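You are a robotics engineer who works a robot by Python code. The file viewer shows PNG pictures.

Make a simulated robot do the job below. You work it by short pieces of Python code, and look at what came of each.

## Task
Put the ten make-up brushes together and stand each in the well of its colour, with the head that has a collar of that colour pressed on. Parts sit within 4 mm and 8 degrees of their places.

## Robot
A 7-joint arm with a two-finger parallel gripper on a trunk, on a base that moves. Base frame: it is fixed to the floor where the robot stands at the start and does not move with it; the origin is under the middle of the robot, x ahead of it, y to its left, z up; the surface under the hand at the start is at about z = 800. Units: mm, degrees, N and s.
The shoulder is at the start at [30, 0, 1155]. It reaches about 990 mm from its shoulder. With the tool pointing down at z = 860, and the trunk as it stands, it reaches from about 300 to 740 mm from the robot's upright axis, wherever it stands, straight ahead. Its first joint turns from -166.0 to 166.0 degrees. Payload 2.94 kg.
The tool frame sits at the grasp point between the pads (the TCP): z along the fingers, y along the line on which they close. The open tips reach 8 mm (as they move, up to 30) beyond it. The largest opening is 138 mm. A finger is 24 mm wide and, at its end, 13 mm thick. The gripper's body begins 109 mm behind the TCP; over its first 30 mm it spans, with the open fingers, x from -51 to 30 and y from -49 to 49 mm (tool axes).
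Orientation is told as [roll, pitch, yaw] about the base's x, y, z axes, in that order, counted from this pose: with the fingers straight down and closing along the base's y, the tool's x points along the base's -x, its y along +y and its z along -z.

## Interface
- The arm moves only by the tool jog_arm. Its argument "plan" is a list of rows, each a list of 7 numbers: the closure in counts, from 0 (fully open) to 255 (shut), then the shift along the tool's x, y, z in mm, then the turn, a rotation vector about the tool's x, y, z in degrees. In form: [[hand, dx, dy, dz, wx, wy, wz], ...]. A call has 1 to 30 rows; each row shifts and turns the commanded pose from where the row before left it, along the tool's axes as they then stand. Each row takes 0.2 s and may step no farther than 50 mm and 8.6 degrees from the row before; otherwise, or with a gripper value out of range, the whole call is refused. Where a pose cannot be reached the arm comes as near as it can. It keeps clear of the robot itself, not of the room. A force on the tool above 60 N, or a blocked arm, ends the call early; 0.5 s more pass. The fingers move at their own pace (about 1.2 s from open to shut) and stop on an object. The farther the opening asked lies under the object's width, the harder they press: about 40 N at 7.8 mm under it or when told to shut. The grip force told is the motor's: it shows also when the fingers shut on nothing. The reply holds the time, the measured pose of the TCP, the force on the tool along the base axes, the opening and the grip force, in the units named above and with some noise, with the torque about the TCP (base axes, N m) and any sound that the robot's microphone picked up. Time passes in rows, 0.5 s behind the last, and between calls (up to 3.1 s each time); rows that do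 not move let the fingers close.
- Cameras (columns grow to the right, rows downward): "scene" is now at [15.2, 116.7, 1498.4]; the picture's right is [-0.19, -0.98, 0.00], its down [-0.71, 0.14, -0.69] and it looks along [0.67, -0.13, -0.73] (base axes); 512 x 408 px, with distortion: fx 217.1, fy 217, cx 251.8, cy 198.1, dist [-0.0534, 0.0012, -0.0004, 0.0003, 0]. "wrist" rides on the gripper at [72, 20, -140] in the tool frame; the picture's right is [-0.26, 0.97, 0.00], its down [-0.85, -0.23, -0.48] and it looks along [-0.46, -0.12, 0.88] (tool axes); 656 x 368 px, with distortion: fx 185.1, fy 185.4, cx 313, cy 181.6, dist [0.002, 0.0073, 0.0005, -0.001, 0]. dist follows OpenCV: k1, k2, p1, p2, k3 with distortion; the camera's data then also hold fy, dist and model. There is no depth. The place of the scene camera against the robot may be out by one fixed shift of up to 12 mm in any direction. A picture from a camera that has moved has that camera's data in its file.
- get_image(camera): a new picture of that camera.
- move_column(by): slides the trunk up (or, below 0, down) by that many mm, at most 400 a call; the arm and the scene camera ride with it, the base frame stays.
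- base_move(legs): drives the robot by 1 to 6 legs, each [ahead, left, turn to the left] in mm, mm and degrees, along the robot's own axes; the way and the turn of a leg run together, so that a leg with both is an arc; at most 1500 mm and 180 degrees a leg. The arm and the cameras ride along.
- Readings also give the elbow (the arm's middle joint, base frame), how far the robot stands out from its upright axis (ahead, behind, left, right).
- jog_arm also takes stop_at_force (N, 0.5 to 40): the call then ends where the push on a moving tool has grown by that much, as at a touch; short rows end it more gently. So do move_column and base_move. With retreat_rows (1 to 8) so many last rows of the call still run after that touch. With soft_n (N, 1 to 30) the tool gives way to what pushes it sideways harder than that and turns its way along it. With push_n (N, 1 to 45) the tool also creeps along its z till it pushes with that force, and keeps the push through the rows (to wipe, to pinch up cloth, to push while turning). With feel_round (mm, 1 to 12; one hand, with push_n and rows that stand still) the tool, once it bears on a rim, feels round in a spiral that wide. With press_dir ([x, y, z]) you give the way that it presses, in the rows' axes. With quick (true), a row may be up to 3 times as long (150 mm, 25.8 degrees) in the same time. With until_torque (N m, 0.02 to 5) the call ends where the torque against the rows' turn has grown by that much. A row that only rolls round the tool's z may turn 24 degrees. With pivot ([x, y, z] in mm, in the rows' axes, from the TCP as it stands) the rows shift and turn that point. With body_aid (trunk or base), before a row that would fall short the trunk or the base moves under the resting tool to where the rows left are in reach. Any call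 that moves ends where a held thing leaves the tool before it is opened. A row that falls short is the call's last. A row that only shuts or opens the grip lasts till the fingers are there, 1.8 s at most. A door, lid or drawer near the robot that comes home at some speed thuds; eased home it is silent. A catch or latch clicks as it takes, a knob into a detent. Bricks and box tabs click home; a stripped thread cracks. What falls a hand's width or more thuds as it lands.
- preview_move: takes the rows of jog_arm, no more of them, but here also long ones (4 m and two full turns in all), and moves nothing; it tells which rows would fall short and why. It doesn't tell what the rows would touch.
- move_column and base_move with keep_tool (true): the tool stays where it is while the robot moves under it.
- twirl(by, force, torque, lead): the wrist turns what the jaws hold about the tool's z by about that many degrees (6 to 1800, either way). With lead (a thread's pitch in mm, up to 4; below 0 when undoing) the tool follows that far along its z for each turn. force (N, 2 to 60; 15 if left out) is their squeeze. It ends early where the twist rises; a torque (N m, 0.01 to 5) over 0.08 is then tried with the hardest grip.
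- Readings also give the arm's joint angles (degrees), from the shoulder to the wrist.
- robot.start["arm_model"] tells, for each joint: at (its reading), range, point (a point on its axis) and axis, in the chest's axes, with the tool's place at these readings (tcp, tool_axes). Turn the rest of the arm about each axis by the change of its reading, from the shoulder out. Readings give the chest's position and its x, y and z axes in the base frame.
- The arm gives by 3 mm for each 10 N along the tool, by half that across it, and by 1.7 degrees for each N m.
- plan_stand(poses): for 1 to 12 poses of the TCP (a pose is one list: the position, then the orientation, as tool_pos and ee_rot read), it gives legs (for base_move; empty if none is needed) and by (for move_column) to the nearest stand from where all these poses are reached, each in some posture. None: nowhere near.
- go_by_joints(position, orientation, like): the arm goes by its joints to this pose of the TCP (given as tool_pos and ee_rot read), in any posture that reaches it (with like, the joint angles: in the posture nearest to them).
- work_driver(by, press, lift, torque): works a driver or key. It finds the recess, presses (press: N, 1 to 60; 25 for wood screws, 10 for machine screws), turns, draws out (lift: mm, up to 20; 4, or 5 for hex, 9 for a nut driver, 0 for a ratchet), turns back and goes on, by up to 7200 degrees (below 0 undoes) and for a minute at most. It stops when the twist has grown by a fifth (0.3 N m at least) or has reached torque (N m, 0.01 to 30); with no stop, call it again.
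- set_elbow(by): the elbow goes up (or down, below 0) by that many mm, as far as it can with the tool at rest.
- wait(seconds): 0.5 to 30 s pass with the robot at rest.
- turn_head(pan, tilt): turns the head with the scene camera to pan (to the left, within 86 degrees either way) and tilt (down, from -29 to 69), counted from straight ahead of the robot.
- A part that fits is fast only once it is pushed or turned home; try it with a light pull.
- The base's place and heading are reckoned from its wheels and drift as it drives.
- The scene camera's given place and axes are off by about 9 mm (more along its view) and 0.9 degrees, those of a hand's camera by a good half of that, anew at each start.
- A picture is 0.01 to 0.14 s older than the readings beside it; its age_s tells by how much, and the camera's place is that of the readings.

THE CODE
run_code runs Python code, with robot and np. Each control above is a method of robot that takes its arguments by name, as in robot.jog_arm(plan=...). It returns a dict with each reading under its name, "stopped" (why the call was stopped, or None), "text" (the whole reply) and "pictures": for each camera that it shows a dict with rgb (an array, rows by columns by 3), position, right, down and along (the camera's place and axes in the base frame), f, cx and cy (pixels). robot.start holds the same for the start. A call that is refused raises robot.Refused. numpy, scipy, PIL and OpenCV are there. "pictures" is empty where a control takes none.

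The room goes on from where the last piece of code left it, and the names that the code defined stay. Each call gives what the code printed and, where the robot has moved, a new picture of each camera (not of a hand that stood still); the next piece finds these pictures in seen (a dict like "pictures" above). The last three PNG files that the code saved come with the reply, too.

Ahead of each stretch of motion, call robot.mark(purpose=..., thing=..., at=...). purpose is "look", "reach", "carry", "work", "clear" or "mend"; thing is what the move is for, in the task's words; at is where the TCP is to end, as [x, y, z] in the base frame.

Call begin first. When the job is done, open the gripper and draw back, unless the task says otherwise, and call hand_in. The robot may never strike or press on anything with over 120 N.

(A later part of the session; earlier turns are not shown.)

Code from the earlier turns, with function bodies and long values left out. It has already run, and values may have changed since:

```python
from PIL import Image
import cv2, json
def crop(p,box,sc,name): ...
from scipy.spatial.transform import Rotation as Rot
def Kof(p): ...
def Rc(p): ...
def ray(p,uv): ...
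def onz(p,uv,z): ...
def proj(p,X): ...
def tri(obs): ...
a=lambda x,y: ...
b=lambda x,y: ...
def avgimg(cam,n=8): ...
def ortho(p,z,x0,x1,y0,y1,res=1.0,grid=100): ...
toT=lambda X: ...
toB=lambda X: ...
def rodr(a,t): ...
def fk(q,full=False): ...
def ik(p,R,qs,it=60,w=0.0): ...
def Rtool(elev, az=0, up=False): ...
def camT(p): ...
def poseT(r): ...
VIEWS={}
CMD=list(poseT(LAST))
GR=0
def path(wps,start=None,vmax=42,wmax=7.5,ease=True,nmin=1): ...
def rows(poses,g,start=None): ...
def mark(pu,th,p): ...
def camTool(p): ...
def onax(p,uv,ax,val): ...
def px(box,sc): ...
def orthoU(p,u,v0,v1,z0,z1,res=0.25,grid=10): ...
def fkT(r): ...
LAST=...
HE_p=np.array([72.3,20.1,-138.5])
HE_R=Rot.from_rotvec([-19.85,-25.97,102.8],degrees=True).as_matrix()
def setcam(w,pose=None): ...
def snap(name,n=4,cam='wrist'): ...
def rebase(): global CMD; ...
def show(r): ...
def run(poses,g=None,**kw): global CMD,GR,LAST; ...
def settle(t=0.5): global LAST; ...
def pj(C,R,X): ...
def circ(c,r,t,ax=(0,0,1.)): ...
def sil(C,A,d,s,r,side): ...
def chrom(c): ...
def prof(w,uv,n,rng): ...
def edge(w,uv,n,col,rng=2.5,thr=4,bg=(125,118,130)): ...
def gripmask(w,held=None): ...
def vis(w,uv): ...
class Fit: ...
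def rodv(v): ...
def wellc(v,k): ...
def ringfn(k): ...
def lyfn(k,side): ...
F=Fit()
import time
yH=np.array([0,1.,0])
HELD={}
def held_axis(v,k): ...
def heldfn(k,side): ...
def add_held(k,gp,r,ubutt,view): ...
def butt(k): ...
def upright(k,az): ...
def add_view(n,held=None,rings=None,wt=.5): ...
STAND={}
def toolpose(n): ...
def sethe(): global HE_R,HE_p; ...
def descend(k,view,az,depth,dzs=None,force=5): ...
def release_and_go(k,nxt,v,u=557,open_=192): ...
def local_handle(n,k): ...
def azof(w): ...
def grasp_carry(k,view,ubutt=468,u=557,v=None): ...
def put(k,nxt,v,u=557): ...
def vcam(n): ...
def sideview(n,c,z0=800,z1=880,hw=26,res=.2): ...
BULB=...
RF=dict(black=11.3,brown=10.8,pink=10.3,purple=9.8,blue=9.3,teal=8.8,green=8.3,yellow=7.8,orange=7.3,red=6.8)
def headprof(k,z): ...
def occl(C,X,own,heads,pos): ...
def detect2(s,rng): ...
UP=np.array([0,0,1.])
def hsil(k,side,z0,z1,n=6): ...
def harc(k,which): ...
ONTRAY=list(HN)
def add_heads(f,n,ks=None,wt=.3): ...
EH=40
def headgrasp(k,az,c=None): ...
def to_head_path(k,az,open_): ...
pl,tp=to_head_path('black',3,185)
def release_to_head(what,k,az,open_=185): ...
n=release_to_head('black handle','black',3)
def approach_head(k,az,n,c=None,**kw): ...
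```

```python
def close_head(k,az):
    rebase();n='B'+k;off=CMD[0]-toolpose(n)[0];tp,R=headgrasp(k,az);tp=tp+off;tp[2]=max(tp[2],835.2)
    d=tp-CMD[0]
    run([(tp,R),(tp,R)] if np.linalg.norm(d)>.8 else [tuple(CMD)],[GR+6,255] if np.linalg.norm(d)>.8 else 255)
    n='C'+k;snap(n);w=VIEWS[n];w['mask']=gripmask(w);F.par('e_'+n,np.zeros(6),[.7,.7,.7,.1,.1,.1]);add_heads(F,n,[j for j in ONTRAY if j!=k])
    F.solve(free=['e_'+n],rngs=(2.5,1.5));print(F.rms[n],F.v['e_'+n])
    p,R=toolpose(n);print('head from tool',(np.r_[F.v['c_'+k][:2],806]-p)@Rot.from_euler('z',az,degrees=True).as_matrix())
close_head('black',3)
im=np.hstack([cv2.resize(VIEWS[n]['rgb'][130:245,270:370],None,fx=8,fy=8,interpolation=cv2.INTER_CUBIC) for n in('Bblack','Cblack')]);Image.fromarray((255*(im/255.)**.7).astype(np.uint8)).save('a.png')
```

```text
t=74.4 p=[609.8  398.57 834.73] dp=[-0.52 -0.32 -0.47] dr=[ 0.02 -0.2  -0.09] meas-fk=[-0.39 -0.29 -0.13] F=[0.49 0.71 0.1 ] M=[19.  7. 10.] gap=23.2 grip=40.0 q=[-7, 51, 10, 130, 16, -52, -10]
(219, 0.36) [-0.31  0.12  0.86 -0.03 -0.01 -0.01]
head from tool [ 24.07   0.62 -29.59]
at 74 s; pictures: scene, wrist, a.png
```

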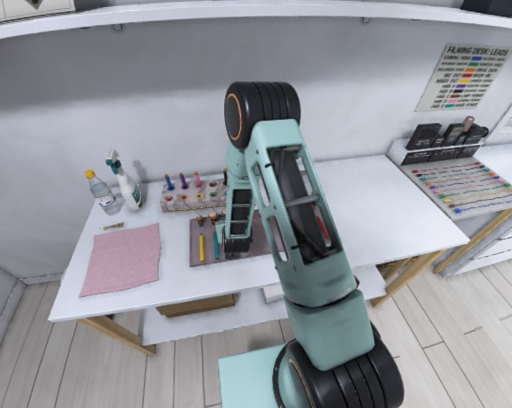

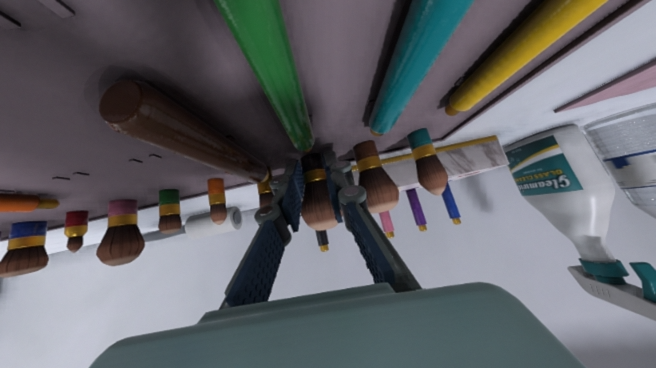

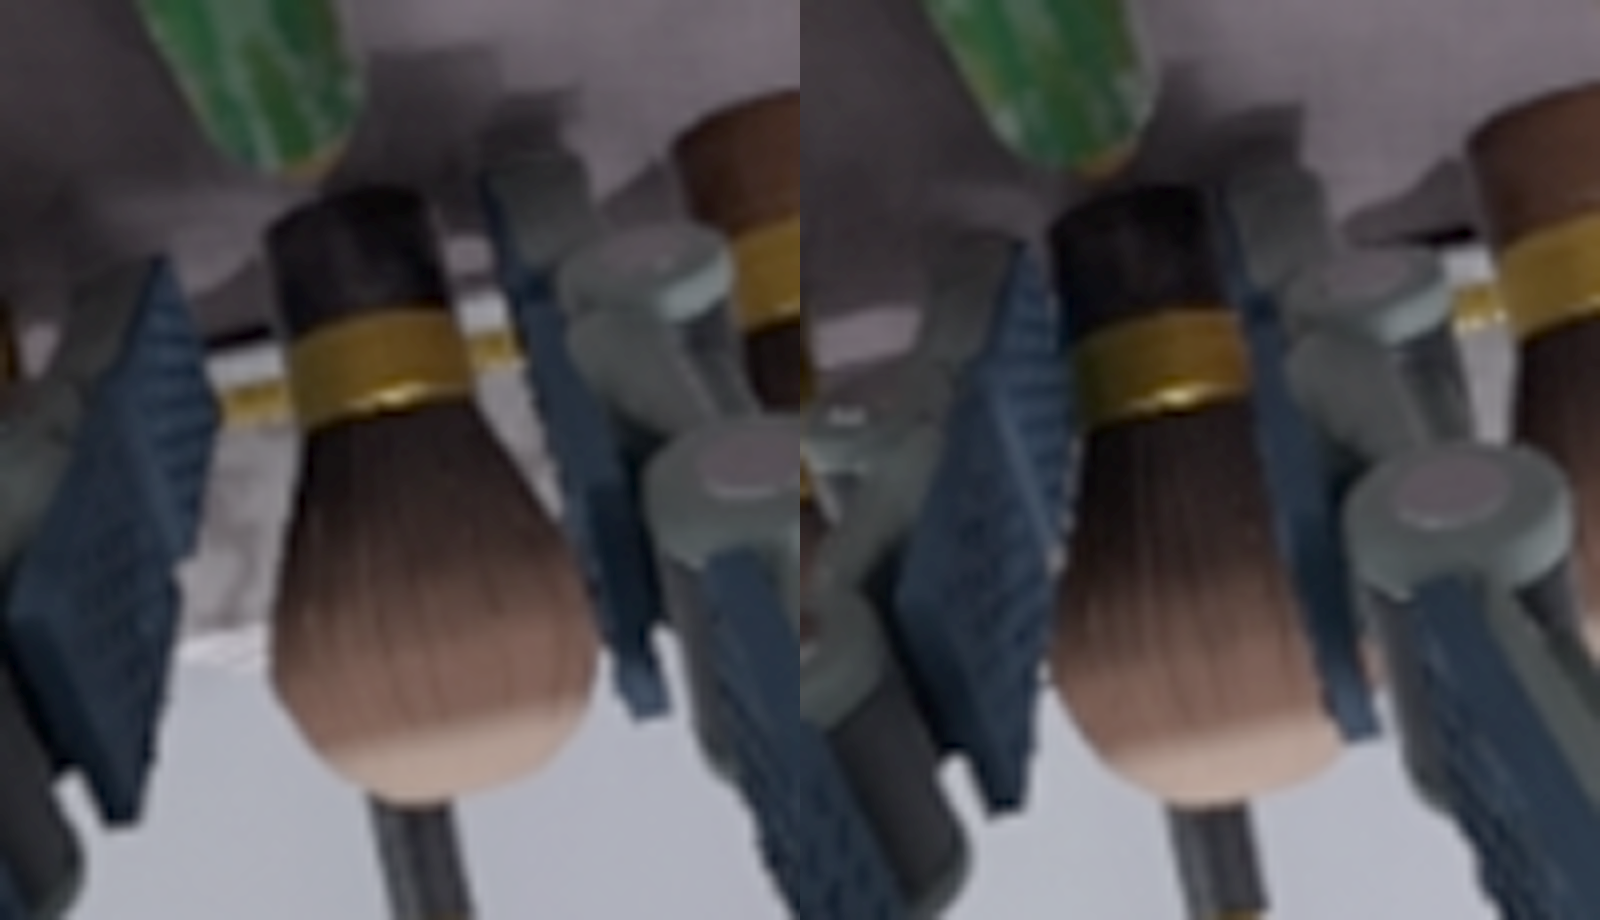

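```python
RH=dict(black=10,brown=9.5,pink=9,purple=8.5,blue=8,teal=7.5,green=7,yellow=6.5,orange=6,red=5.5)
def st_axis(v,k):
    s_=v['s_'+k];w=v['w_'+k];A=np.r_[w[:2]+s_[:2],846.];T=np.r_[w[:2]+s_[2:4],919.];d=(T-A)/np.linalg.norm(T-A);return A,d,T
def stsil(k,side,z0,z1,ri,n):
    S=np.linspace(z0,z1,n)-846
    def f(v,C):
        A,d,_=st_axis(v,k);return sil(C,A,d,S,v['s_'+k][ri],side),A+np.outer(S,d)
    return f
def starc(k,which):
    def f(v,C):
        A,d,_=st_axis(v,k);c=A+d*(v['sz'][which]-846);a0=np.arctan2(C[1]-c[1],C[0]-c[0])
        if which==0: a0=a0+np.linspace(-.8,.8,7);rr=v['s_'+k][5]
        else: a0=a0+np.pi+np.linspace(-.8,.8,7);rr=v['s_'+k][5]-1.2
        X=np.c_[c[0]+rr*np.cos(a0),c[1]+rr*np.sin(a0),np.full(7,c[2])];return X,(X+[0,0,3] if which==0 else np.tile(c-[0,0,4],(7,1)))
    return f
def st_occ(own,ks,heads):
    def f(v,C,X):
        out=occl(C,X,None,heads,{j:v['c_'+j][:2] for j in heads}) if heads else np.zeros(len(X),bool)
        for k in ks:
            if k==own: continue
            c=v['w_'+k][:2];D=C-X;t=((c-X[:,:2])*D[:,:2]).sum(1)/(D[:,:2]**2).sum(1);Q=X+t[:,None]*D
            top=927 if k not in HEADED else 913+BULB[k][0]-804
            rad=np.where(Q[:,2]>912,(RH[k] if k not in HEADED else BULB[k][1])+3,RH[k]+3)
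            out|=(t>0)&(t<1)&(Q[:,2]<top+4)&(np.linalg.norm(Q[:,:2]-c,axis=1)<rad)
        return out
    return f
HEADED=[]
def add_stand(f,n,ks,present=None,heads=None,wt=.3,mask=None):
    C,R=f.cam(f.v,n);present=list(present or STAND)
    for k in ks:
        if 's_'+k not in f.v: f.par('s_'+k,[0,0,0,0,RH[k]-.2,RH[k]-2],[.7,.7,2,2,.4,.5])
        X=np.r_[f.v['w_'+k][:2],915][None];uv=pj(C,R,X)[0]
        if ((X-C)@R)[0,2]<30 or not(8<uv[0]<648 and 5<uv[1]<360): continue
        oc=st_occ(k,present,heads)
        for sd in(-1,1):
            f.add(n,stsil(k,sd,860,908,4,10),k if k not in('black','brown') else 'black',wt=wt*.6);f.prims[-1].update(occ=oc,tag='s_'+k)
            f.add(n,stsil(k,sd,916,921.5,5,4),'gold',wt=wt);f.prims[-1].update(occ=oc,tag='s_'+k)
        if k not in('yellow','orange'): f.add(n,starc(k,0),'gold',wt=wt,bg=k);f.prims[-1].update(occ=oc,tag='s_'+k)
        f.add(n,starc(k,1),'gold',wt=wt);f.prims[-1].update(occ=oc,tag='s_'+k)
# masks for these: gripper and held handle only
def remask(n,held=None):
    hd=None
    if held: B,d=butt(held);hd=(B,d,122,HELD[held]['r'])
    VIEWS[n]['mask2']=gripmask(VIEWS[n],hd)
def detect3(s,rng):
    allp=s.prims
    s.prims=[q for q in allp if not q['tag'].startswith('s_')];detect2(s,rng)
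    s.prims=[q for q in allp if q['tag'].startswith('s_')];vs={q['view'] for q in s.prims}
    for n in vs: w=VIEWS[n];w['m0']=w['mask'];w['mask']=w.get('mask2',w['mask'])
    detect2(s,rng)
    for n in vs: VIEWS[n]['mask']=VIEWS[n]['m0']
    s.prims=allp
Fit.detect=detect3
F.par('sz',[913.3,924.8],2)
for n,h,ks in (('Hpurple','purple',['blue']),('Ipurple','purple',['blue']),('Hpink','pink',['blue','purple']),('Ipink','pink',['blue','purple']),('Hblack','black',['blue','purple','pink']),('Iblack','black',['blue','purple','pink'])):
    remask(n,h);add_stand(F,n,ks,present=ks)
for n in('Ablack','Bblack'): add_stand(F,n,['blue','purple','pink','black'],heads=list(ONTRAY),wt=.15)
t0=time.time();F.solve(rngs=(3,2,1.5));sethe();print(time.time()-t0)
for k in F.v:
    if k[:2] in('s_','he','zt','hz','zf','sz') or k[-5:]=='black': print(k,F.v[k],F.sd[k])
F.draw('Iblack',(400,60,610,200),6,'a.png');F.draw('Hpink',(320,55,450,165),8,'b.png');
```

```text
63.371456146240234
he [-0.54 -1.04 -0.33 -0.09 -0.09 -0.18] [0.36 0.31 0.36 0.05 0.06 0.04]
zt [844.82] [0.48]
zf [806.19] [0.4]
w_black [822.1  378.26  18.96] [0.61 0.42 0.08]
h_black [86.   0.  10.5] [10.  1.  3.]
g_black [-0.08  0.16  0.03 -0.    9.78] [0.26 0.36 0.6  0.3  0.21]
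e_Hblack [ 0.48 -0.46  0.75  0.01 -0.05 -0.05] [0.35 0.34 0.33 0.06 0.09 0.06]
hz [15.2  25.57] [0.32 0.31]
c_black [634.31 400.58  11.1 ] [0.5  0.44 0.24]
e_Pblack [ 0.29  0.23  0.37  0.02 -0.01  0.01] [0.39 0.39 0.45 0.09 0.1  0.08]
e_Gblack [-0.34 -0.27 -0.21 -0.02  0.01 -0.  ] [0.39 0.39 0.43 0.09 0.1  0.08]
e_Iblack [ 0.28  0.28  0.52 -0.03 -0.07  0.03] [0.33 0.33 0.29 0.05 0.07 0.06]
e_Ablack [-0.42  0.02 -0.28 -0.01  0.02  0.  ] [0.4  0.32 0.36 0.05 0.09 0.06]
e_Bblack [-0.19  0.32 -0.25  0.    0.02  0.02] [0.38 0.32 0.35 0.05 0.09 0.06]
e_Cblack [ 0.27  0.02  0.21 -0.03 -0.01  0.02] [0.41 0.33 0.35 0.05 0.1  0.07]
sz [912.92 923.81] [0.44 0.45]
s_blue [-0.34  0.43 -0.65  0.09  8.08  5.54] [0.48 0.48 0.52 0.52 0.11 0.13]
s_purple [-0.12  0.1  -0.51 -0.59  8.48  6.06] [0.57 0.51 0.67 0.57 0.17 0.17]
s_pink [-0.27  0.39 -0.69  0.22  9.1   6.56] [0.62 0.5  1.13 0.77 0.19 0.22]
s_black [-0.01 -0.1  -0.11 -0.85  9.8   7.84] [0.7  0.67 1.94 0.93 0.36 0.46]
at 74 s; pictures: a.png, b.png
```

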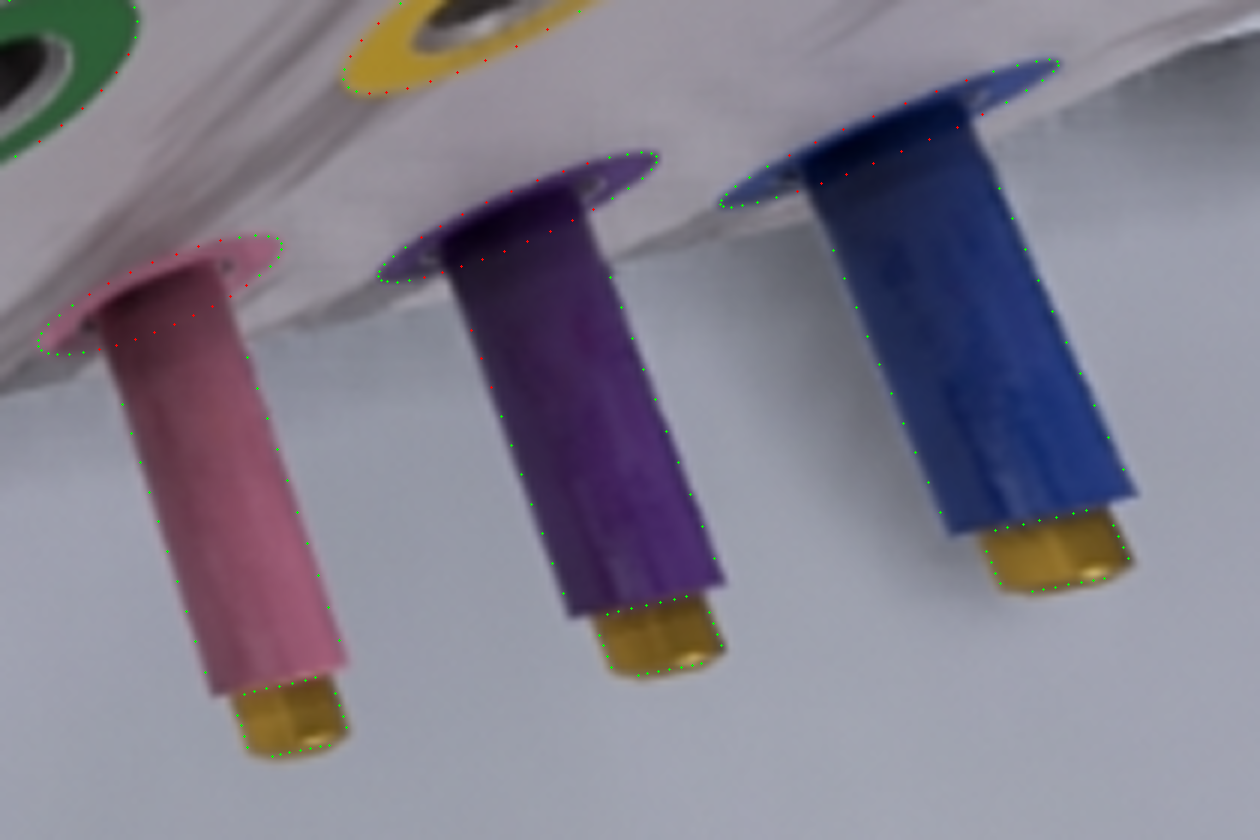

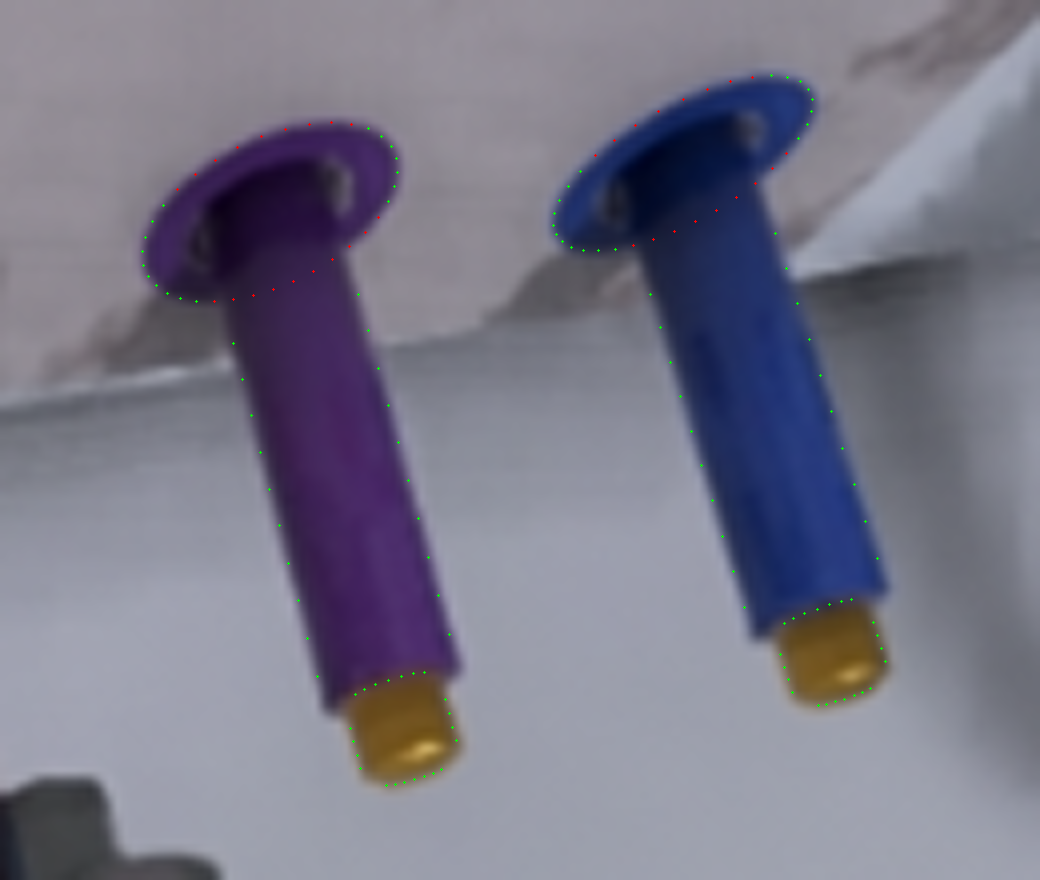

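```python
MOUTH={}
def hm(v,k):
    M,d,f_=MOUTH[k];h=v['m_'+k];dd=d+yH*np.radians(h[3])+f_*np.radians(h[4]);return M+yH*h[0]+f_*h[1]+d*h[2],dd/np.linalg.norm(dd)
def msil(k,side,z0,z1,n):
    S=np.linspace(z0,z1,n)
    def f(v,C):
        M,d=hm(v,k);return sil(C,M,d,S,v['c_'+k][2],side),M+np.outer(S,d)
    return f
def marc(k,which):
    def f(v,C):
        M,d=hm(v,k);z=[v['hz'][0],v['hz'][1],0][which];c=M+d*z;e1=(C-c)-d*((C-c)@d);e1/=np.linalg.norm(e1);e2=np.cross(d,e1);a0=np.linspace(-.85,.85,9)
        X=c+(v['c_'+k][2]-(.6 if which==1 else 0))*(np.outer(np.cos(a0),e1)+np.outer(np.sin(a0),e2));return X,X+d*(-3 if which==1 else 3)
    return f
def carry_head(k):
    global ONTRAY
    p,R=toolpose('C'+k);M=R.T@(np.r_[F.v['c_'+k][:2],F.v['zf'][0]]-p);M[1]=0;d=R.T@UP;d[1]=0;d/=np.linalg.norm(d)
    MOUTH[k]=(M,d,np.cross(yH,d)*np.sign(np.cross(yH,d)[2]));F.par('m_'+k,np.zeros(5),[.4,.4,.4,.5,.5]);ONTRAY=[j for j in ONTRAY if j!=k]
    if 's_'+k not in F.v: F.par('s_'+k,[0,0,0,0,RH[k]-.1,RH[k]-2.4],[.7,.7,1.2,1.2,.4,.4])
    T=st_axis(F.v,k)[2];az=azof(T);R=head_R(k,az);tp=np.r_[T[:2],931.5]-R@M
    rebase();p,R0=CMD;mark('carry',k+' head',tp-[0,0,18]);az0=np.degrees(np.arctan2(R0[1,2],R0[0,2]))
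    f=lambda t,z:np.r_[p[:2]+(tp[:2]-p[:2])*t,z]
    zt=tp[2]+22
    run(path([(p+[0,0,45],R0),(f(.12,935),Rtool(EH,az0+.15*(az-az0))),(f(.55,zt),Rtool(EH,az0+.6*(az-az0))),(f(.96,tp[2]+12),R),(tp,R)]),255);settle()
    look_head(k,'J'+k)
def head_R(k,az):
    R=Rtool(EH,az);dw=R@hm(F.v,k)[1];return rodv(np.degrees(np.cross(dw,UP)))@R
def look_head(k,n):
    snap(n);w=VIEWS[n];M,d=hm(F.v,k)
    keep=dict(STAND)
    for j in HEADED: STAND[j+'_b']=(np.r_[F.v['w_'+j][:2],913],UP,BULB[j][0]-804,BULB[j][1])
    add_view(n);STAND.clear();STAND.update(keep)
    m=gripmask(w);X=np.vstack([circ(M,RF[k]+.5,np.linspace(0,6.3,16),d),circ(M+d*60,BULB[k][1]+1,np.linspace(0,6.3,16),d)]);hull=cv2.convexHull(pj(HE_p,HE_R,X).round().astype(np.int32))
    cv2.fillConvexPoly(m,hull,1);cv2.fillConvexPoly(w['mask'],hull,1)
    # leave the gap below the mouth free of the finger mask
    w['mask2']=m
    add_stand(F,n,[j for j in STAND if j not in HEADED])
    if k not in('yellow','orange'): F.add('T:'+n,marc(k,0),'gold',wt=.3,bg=k,nomask=True)
    F.add('T:'+n,marc(k,1),'gold',wt=.3,bg=(50,35,32),nomask=True)
    F.add('T:'+n,marc(k,2),k if k not in('black','brown') else 'black',wt=.3,nomask=True)
    F.add('T:'+n,msil(k,SIDE,1.5,6,5),k if k not in('black','brown') else 'black',wt=.3,nomask=True)
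    F.solve(free=['e_'+n,'m_'+k]+['s_'+j for j in STAND if j not in HEADED],rngs=(2.5,1.5))
    print(F.rms[n],F.rms.get('T:'+n),'e',F.v['e_'+n],'m',F.v['m_'+k],'s',F.v['s_'+k],F.sd['s_'+k][2:4])
    p,R=toolpose(n);M,d=hm(F.v,k);print('mouth',p+R@M,'dir',R@d*57.3,'spigot',st_axis(F.v,k)[2])
    a_=F.draw(n,(270,100,370,230),7);b_=cv2.resize(VIEWS['C'+k]['rgb'][100:230,270:370],None,fx=7,fy=7,interpolation=cv2.INTER_CUBIC)
    Image.fromarray((255*(np.hstack([b_,a_])/255.)**.75).astype(np.uint8)).save('a.png')
# which silhouette side is the left one in the picture
_M=np.array([4.,0,38]);_d=Rtool(EH).T@UP;SIDE=1 if pj(HE_p,HE_R,sil(HE_p,_M,_d,np.array([3.]),10,1))[0,0]<pj(HE_p,HE_R,sil(HE_p,_M,_d,np.array([3.]),10,-1))[0,0] else -1
_solve=Fit.solve
def solve2(s,free=None,**kw):
    if free is None: return _solve(s,**kw)
    allp=s.prims
    class Rec(dict):
        def __getitem__(a,k): a.used.add(k);return dict.__getitem__(a,k)
        def get(a,k,d=None): a.used.add(k);return dict.get(a,k,d)
    for q in allp:
        if 'used' not in q: rv=Rec(s.v);rv.used=set();C,R=s.cam(rv,q['view']);q['fn'](rv,C);q['used']=rv.used
    s.prims=[q for q in allp if q['used']&set(free)]
    try: _solve(s,free=free,**kw)
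    finally: s.prims=allp
Fit.solve=solve2
carry_head('black')
```

```text
t=76.7 p=[799.26 376.26 962.13] dp=[1.45 1.17 1.87] dr=[-0.34 -0.01  0.01] meas-fk=[-1.14  1.21  0.77] F=[ 0.31  0.32 -0.2 ] M=[-12. -26.  30.] gap=23.2 grip=39.9 q=[-4, 44, 5, 98, 17, -13, -19]
t=77.2 p=[798.55 378.76 962.32] dp=[0.75 3.67 2.06] dr=[-0.23  0.02  0.03] meas-fk=[-0.51  0.7  -0.32] F=[ 0.69  0.14 -0.3 ] M=[35. -9.  0.] gap=23.2 grip=39.7 q=[-4, 44, 5, 99, 17, -13, -18]
  >> mean force: [0.01, 0.1, -0.09]
(305, 0.19) (29, 0.23) e [-0.28 -1.04 -0.55 -0.08  0.03 -0.01] m [-0.03 -0.05 -0.07  0.01 -0.  ] s [ 0.01 -0.25 -1.14 -0.71  9.8   7.57] [0.86 0.36]
mouth [822.39 379.85 932.91] dir [ 0.05  0.31 57.3 ] spigot [820.96 377.54 919.  ]
at 77 s; pictures: scene, wrist, a.png
```

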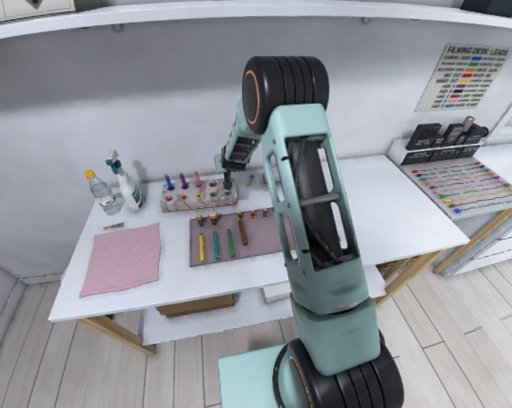

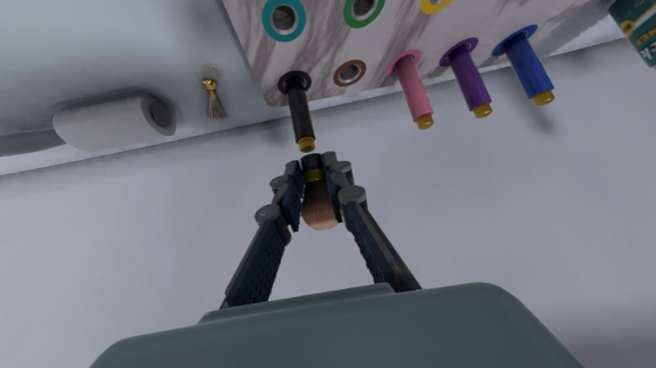

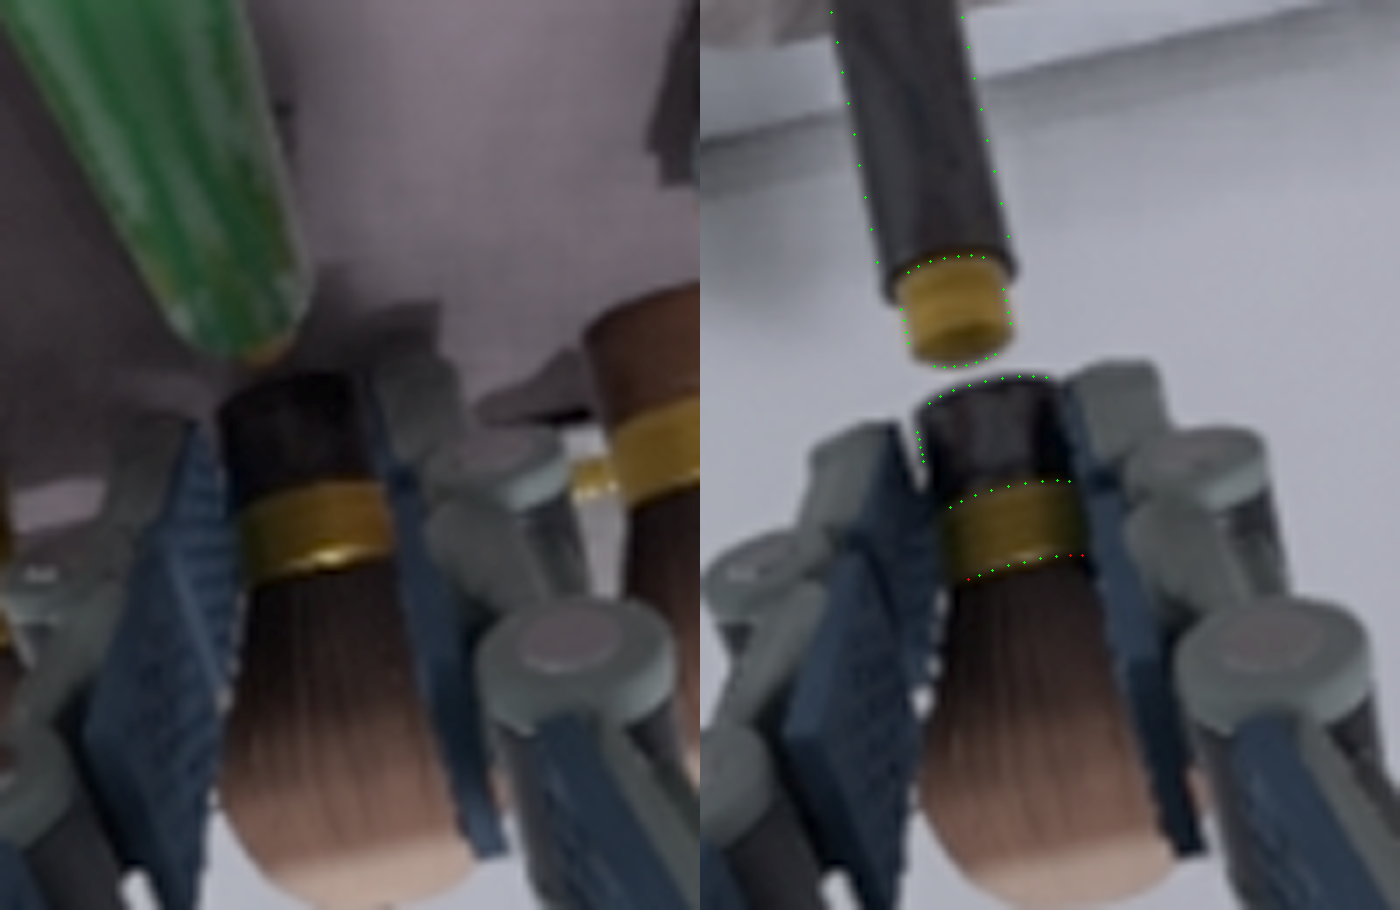

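```python
def mouth_now(k,n):
    p,R=fkT(LAST);e=F.v['e_'+n];M,d=hm(F.v,k);return p+.6*e[:3]+R@M
def lower_head(k,n,force=4,zend=911):
    rebase();p,R=toolpose(n);M,d=hm(F.v,k);T=st_axis(F.v,k)[2];Rn=head_R(k,azof(T));dR=Rn@R.T;off=CMD[0]-p
    z0=(p+R@M)[2];zs=[z0-1.5,z0-3.5]
    while zs[-1]>zend: zs.append(zs[-1]-1.5)
    mark('work',k+' head',np.r_[T[:2],913]-Rn@M)
    r=run([(np.r_[T[:2],z]-Rn@M+off,dR@CMD[1]) for z in zs],255,stop_at_force=force)
    print('mouth now',mouth_now(k,n),'spigot',T)
def pic(k,n,name='a.png',ref=None):
    snap(n);L=[VIEWS[ref]] if ref else []
    im=np.hstack([cv2.resize(w['rgb'][85:235,265:375],None,fx=7,fy=7,interpolation=cv2.INTER_CUBIC) for w in L+[VIEWS[n]]]);Image.fromarray((255*(im/255.)**.75).astype(np.uint8)).save(name)
lower_head('black','Jblack');pic('black','Kblack',ref='Jblack')
```

```text
t=79.4 p=[797.91 373.19 952.62] dp=[ 0.81 -3.11 13.33] dr=[ 0.2  -0.38  0.04] meas-fk=[-0.59  1.76  0.58] F=[0.75 0.59 1.4 ] M=[ 16. -15.  40.] gap=23.2 grip=40.1 q=[-1, 45, 8, 99, 15, -15, -18]
STOPPED: stopped in row 9: the force on the tool changed by as much as was asked; the commanded pose now lies on the row's line, as far along as the tool got
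  >> stopped in row 9: the force on the tool changed by as much as was asked; the commanded pose now lies on the row's line, as far along as the tool got
mouth now [822.09 375.01 923.65] spigot [820.96 377.54 919.  ]
at 79 s; pictures: scene, wrist, a.png
```

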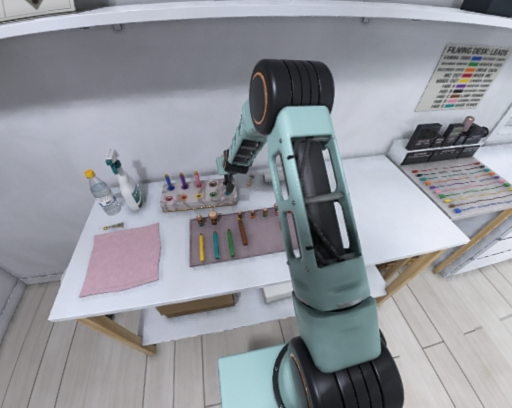

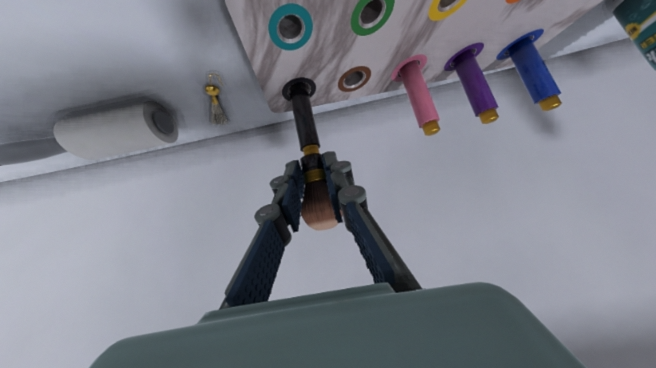

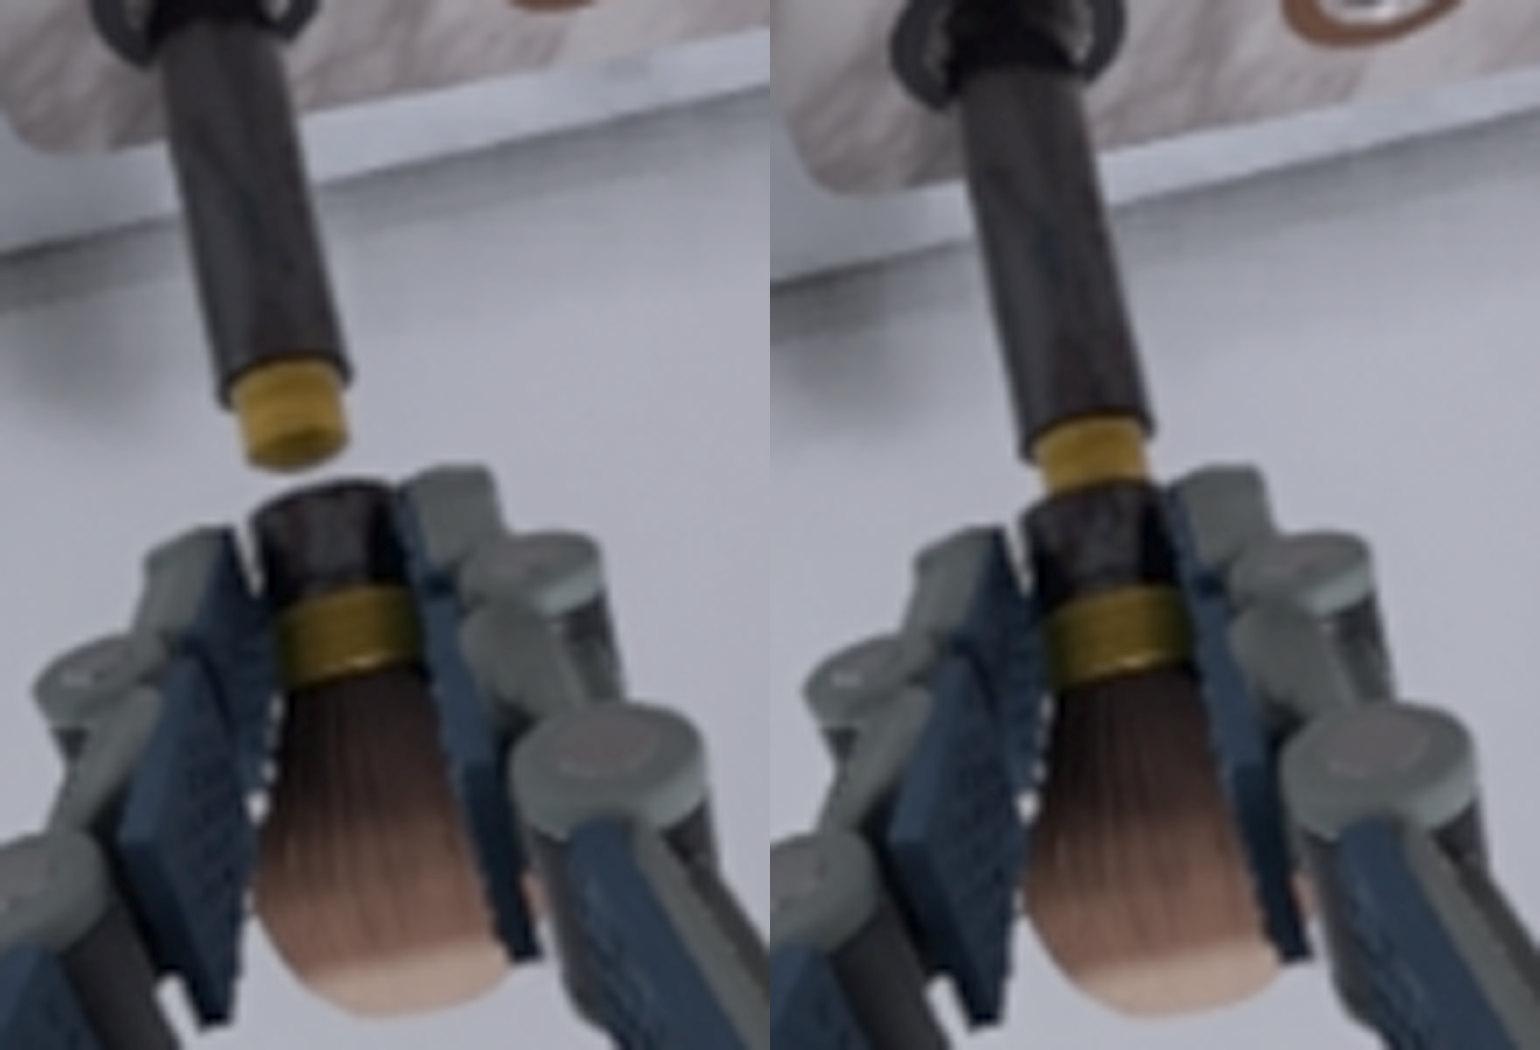

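```python
def forget(k):
    """the handle may have moved: drop its old sightings"""
    F.prims=[q for q in F.prims if q['tag']!='s_'+k]
    s_=F.v['s_'+k];F.pr['s_'+k]=(s_.copy(),np.array([.6,.6,1.0,1.5,.1,.1]))
settle();forget('black');look_head('black','Kblack')
```

```text
t=79.9 p=[798.27 373.88 953.07] dp=[0.36 0.69 0.45] dr=[0.15 0.29 0.04] meas-fk=[-0.94  1.07  0.13] F=[-0.15 -0.16  2.1 ] M=[ 24. -66.  10.] gap=23.2 grip=40.1 q=[-1, 45, 8, 99, 15, -14, -18]
  >> mean force: [0.06, 0.33, 1.22]
(316, 0.17) (28, 0.36) e [-0.81 -0.48 -0.87 -0.02  0.04 -0.04] m [-0.05 -0.08 -0.09  0.01  0.01] s [ 0.01 -0.4  -1.34 -1.54  9.8   7.57] [0.81 0.63]
mouth [821.61 375.89 923.41] dir [-0.07 -0.41 57.3 ] spigot [820.76 376.71 919.  ]
at 80 s; pictures: scene, wrist, a.png
```

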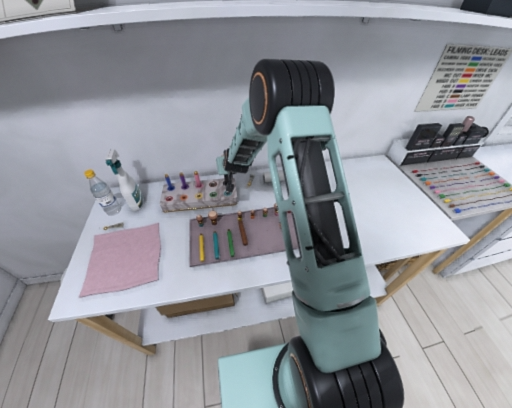

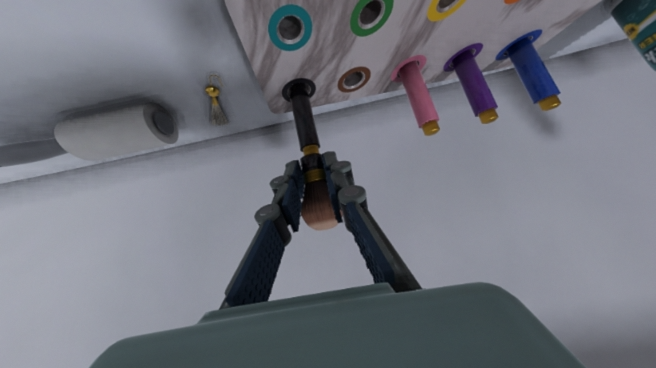

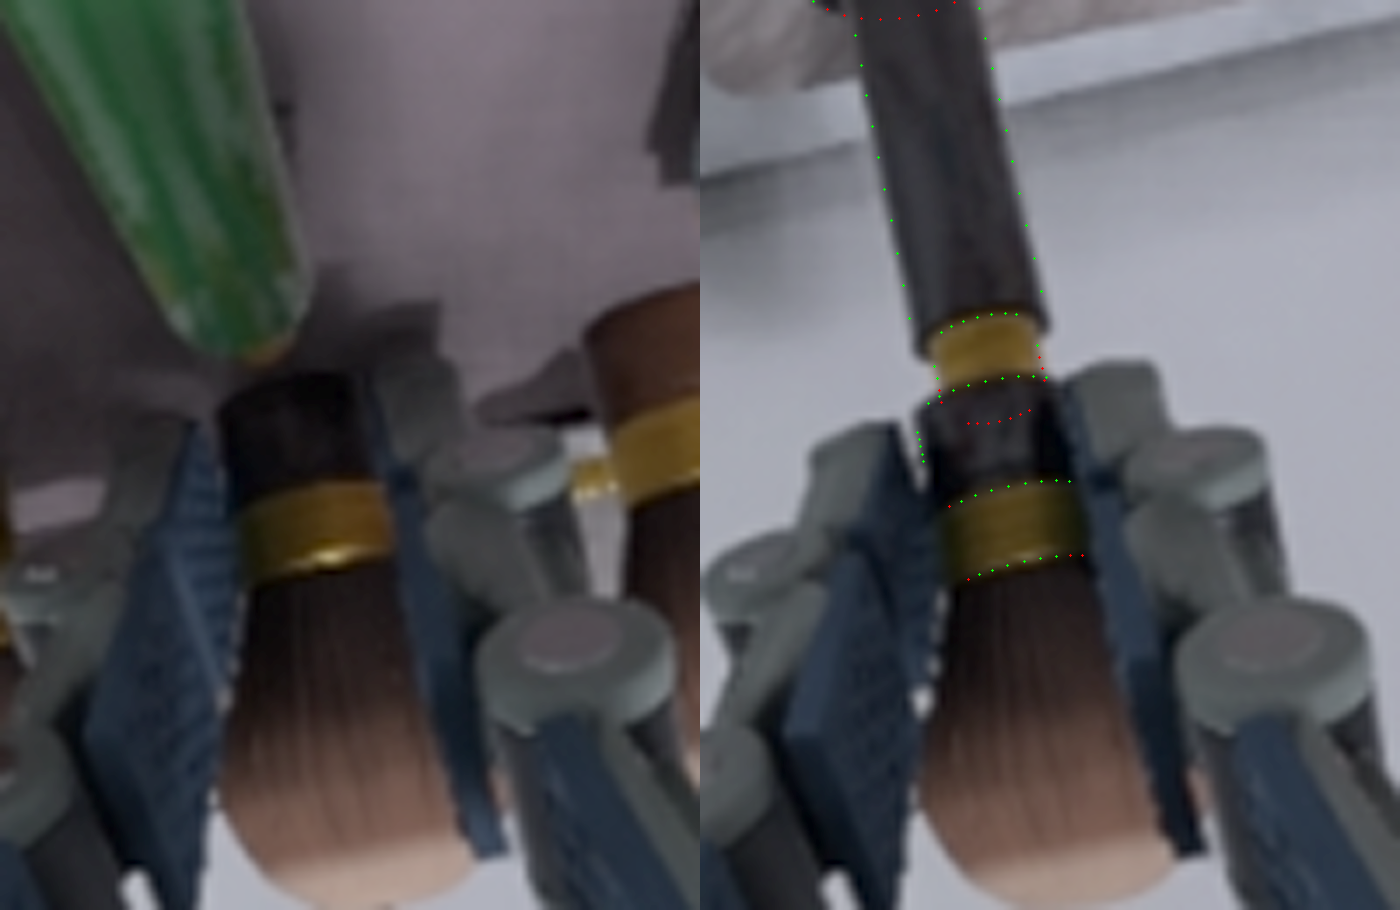

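```python
def press(k,n,force=20,feel=3,nrows=6):
    global LAST
    rebase();p,R=CMD;dn=(R.T@-UP)
    kw=dict(feel_round=feel) if feel else {}
    r=robot.jog_arm(plan=[[255,0,0,0,0,0,0]]*nrows,push_n=force,press_dir=[float(x) for x in dn],**kw);LAST=r;show(r);rebase()
    print('mouth now',mouth_now(k,n))
press('black','Kblack');pic('black','Lblack',ref='Kblack')
```

```text
t=83.9 p=[798.78 373.56 940.46] dp=[  0.51  -0.32 -12.61] dr=[ 0.31 -3.36  0.2 ] meas-fk=[0.21 0.61 0.54] F=[-0.98  0.07  4.8 ] M=[ -1.  32. -30.] gap=23.2 grip=40.2 q=[1, 47, 11, 100, 11, -22, -17]
STOPPED: stopped in row 6: it sank and bears again, or is held from two sides; the commanded pose is now the measured one
  >> mean force: [-0.1, 0.71, 7.88]
  >> the tool went since the first touch: [1.2, -0.3, -7.3]
  >> heard: snap
  >> stopped in row 6: it sank and bears again, or is held from two sides; the commanded pose is now the measured one
mouth now [824.1  376.04 912.65]
at 84 s; pictures: scene, wrist, a.png
```

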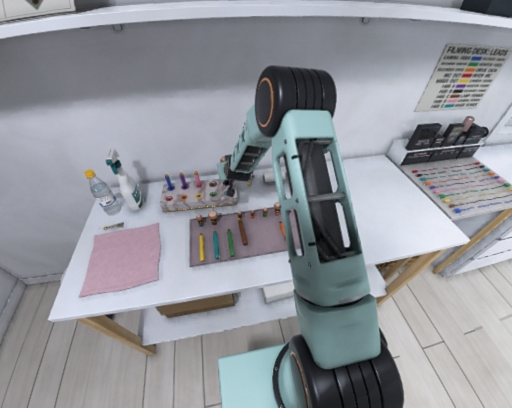

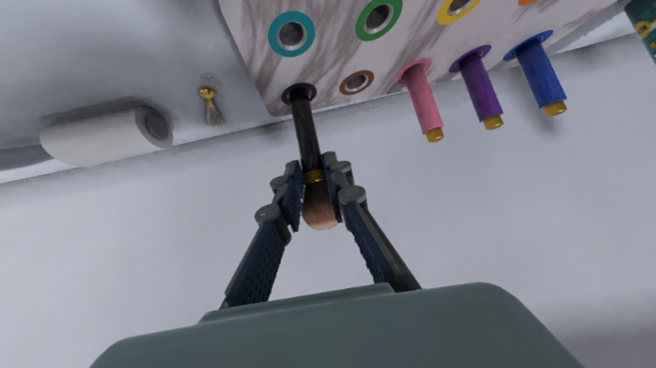

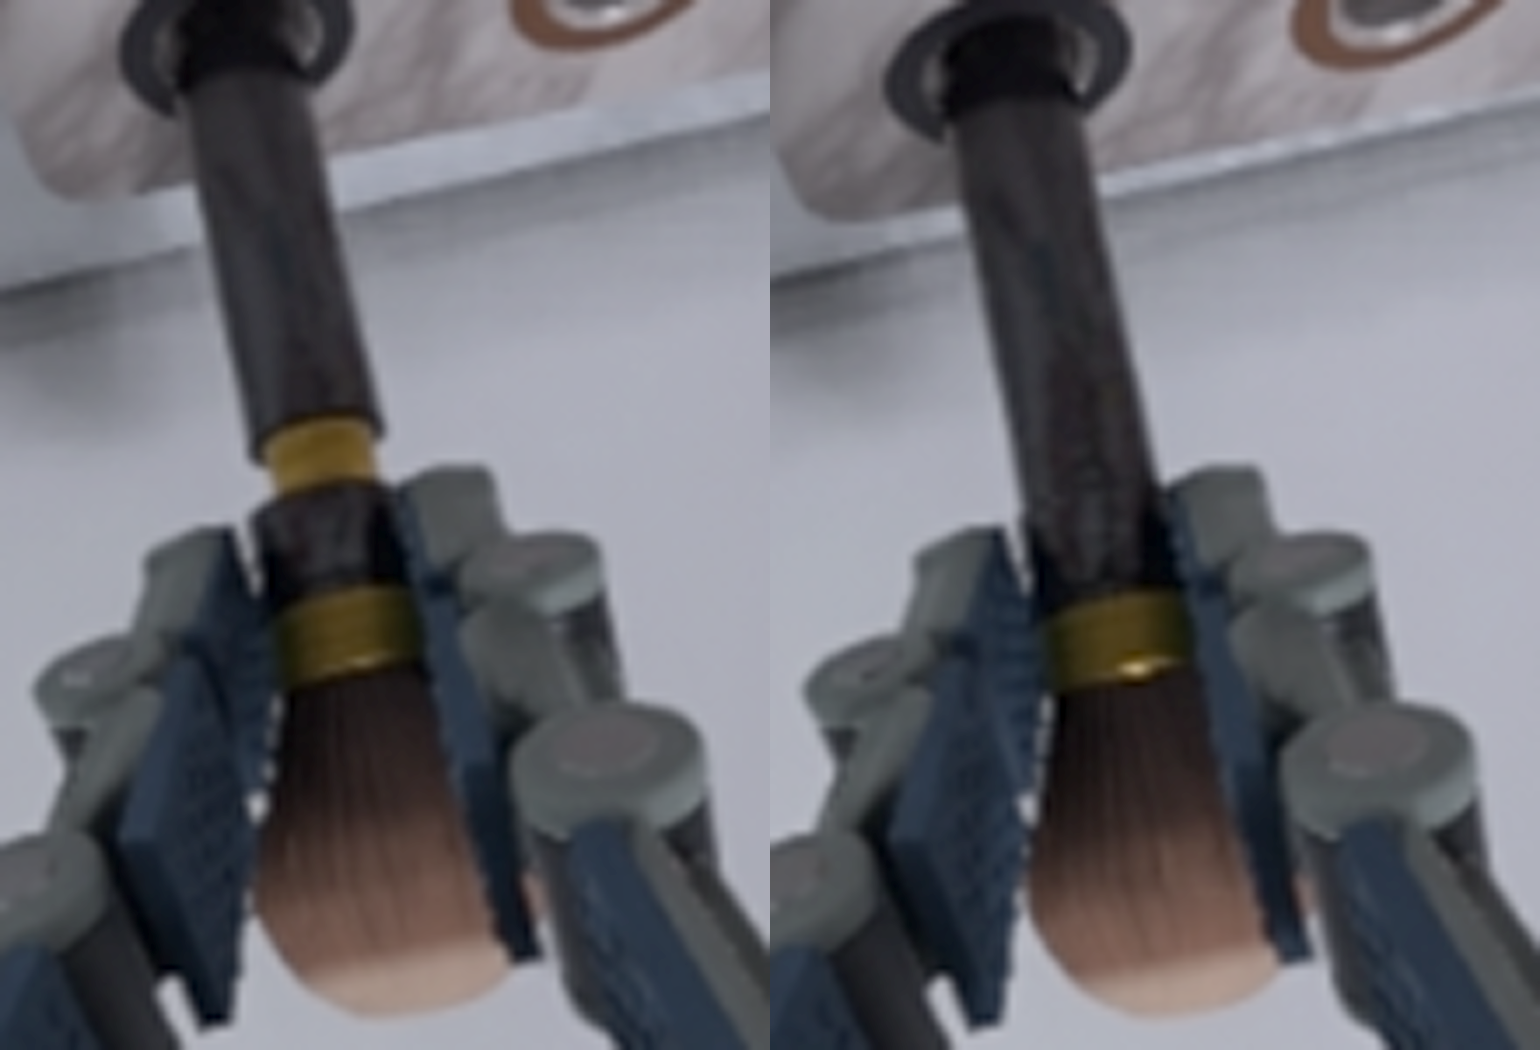

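```python
def pull(k,h=5):
    rebase();p,R=CMD;mark('work',k+' brush',p+[0,0,h])
    run([(p+[0,0,h/2],R),(p+[0,0,h],R)],255,stop_at_force=8)
    pic(k,'M'+k,ref='L'+k);return p,R
p_,R_=pull('black')
```

```text
t=84.7 p=[799.84 374.22 943.36] dp=[ 1.06  0.66 -2.1 ] dr=[ 0.08  0.27 -0.02] meas-fk=[-0.22 -0.03  1.24] F=[ 0.57 -0.11 -1.4 ] M=[ 5. 44. 10.] gap=23.2 grip=39.5 q=[1, 47, 10, 100, 12, -21, -17]
at 85 s; pictures: scene, wrist, a.png
```

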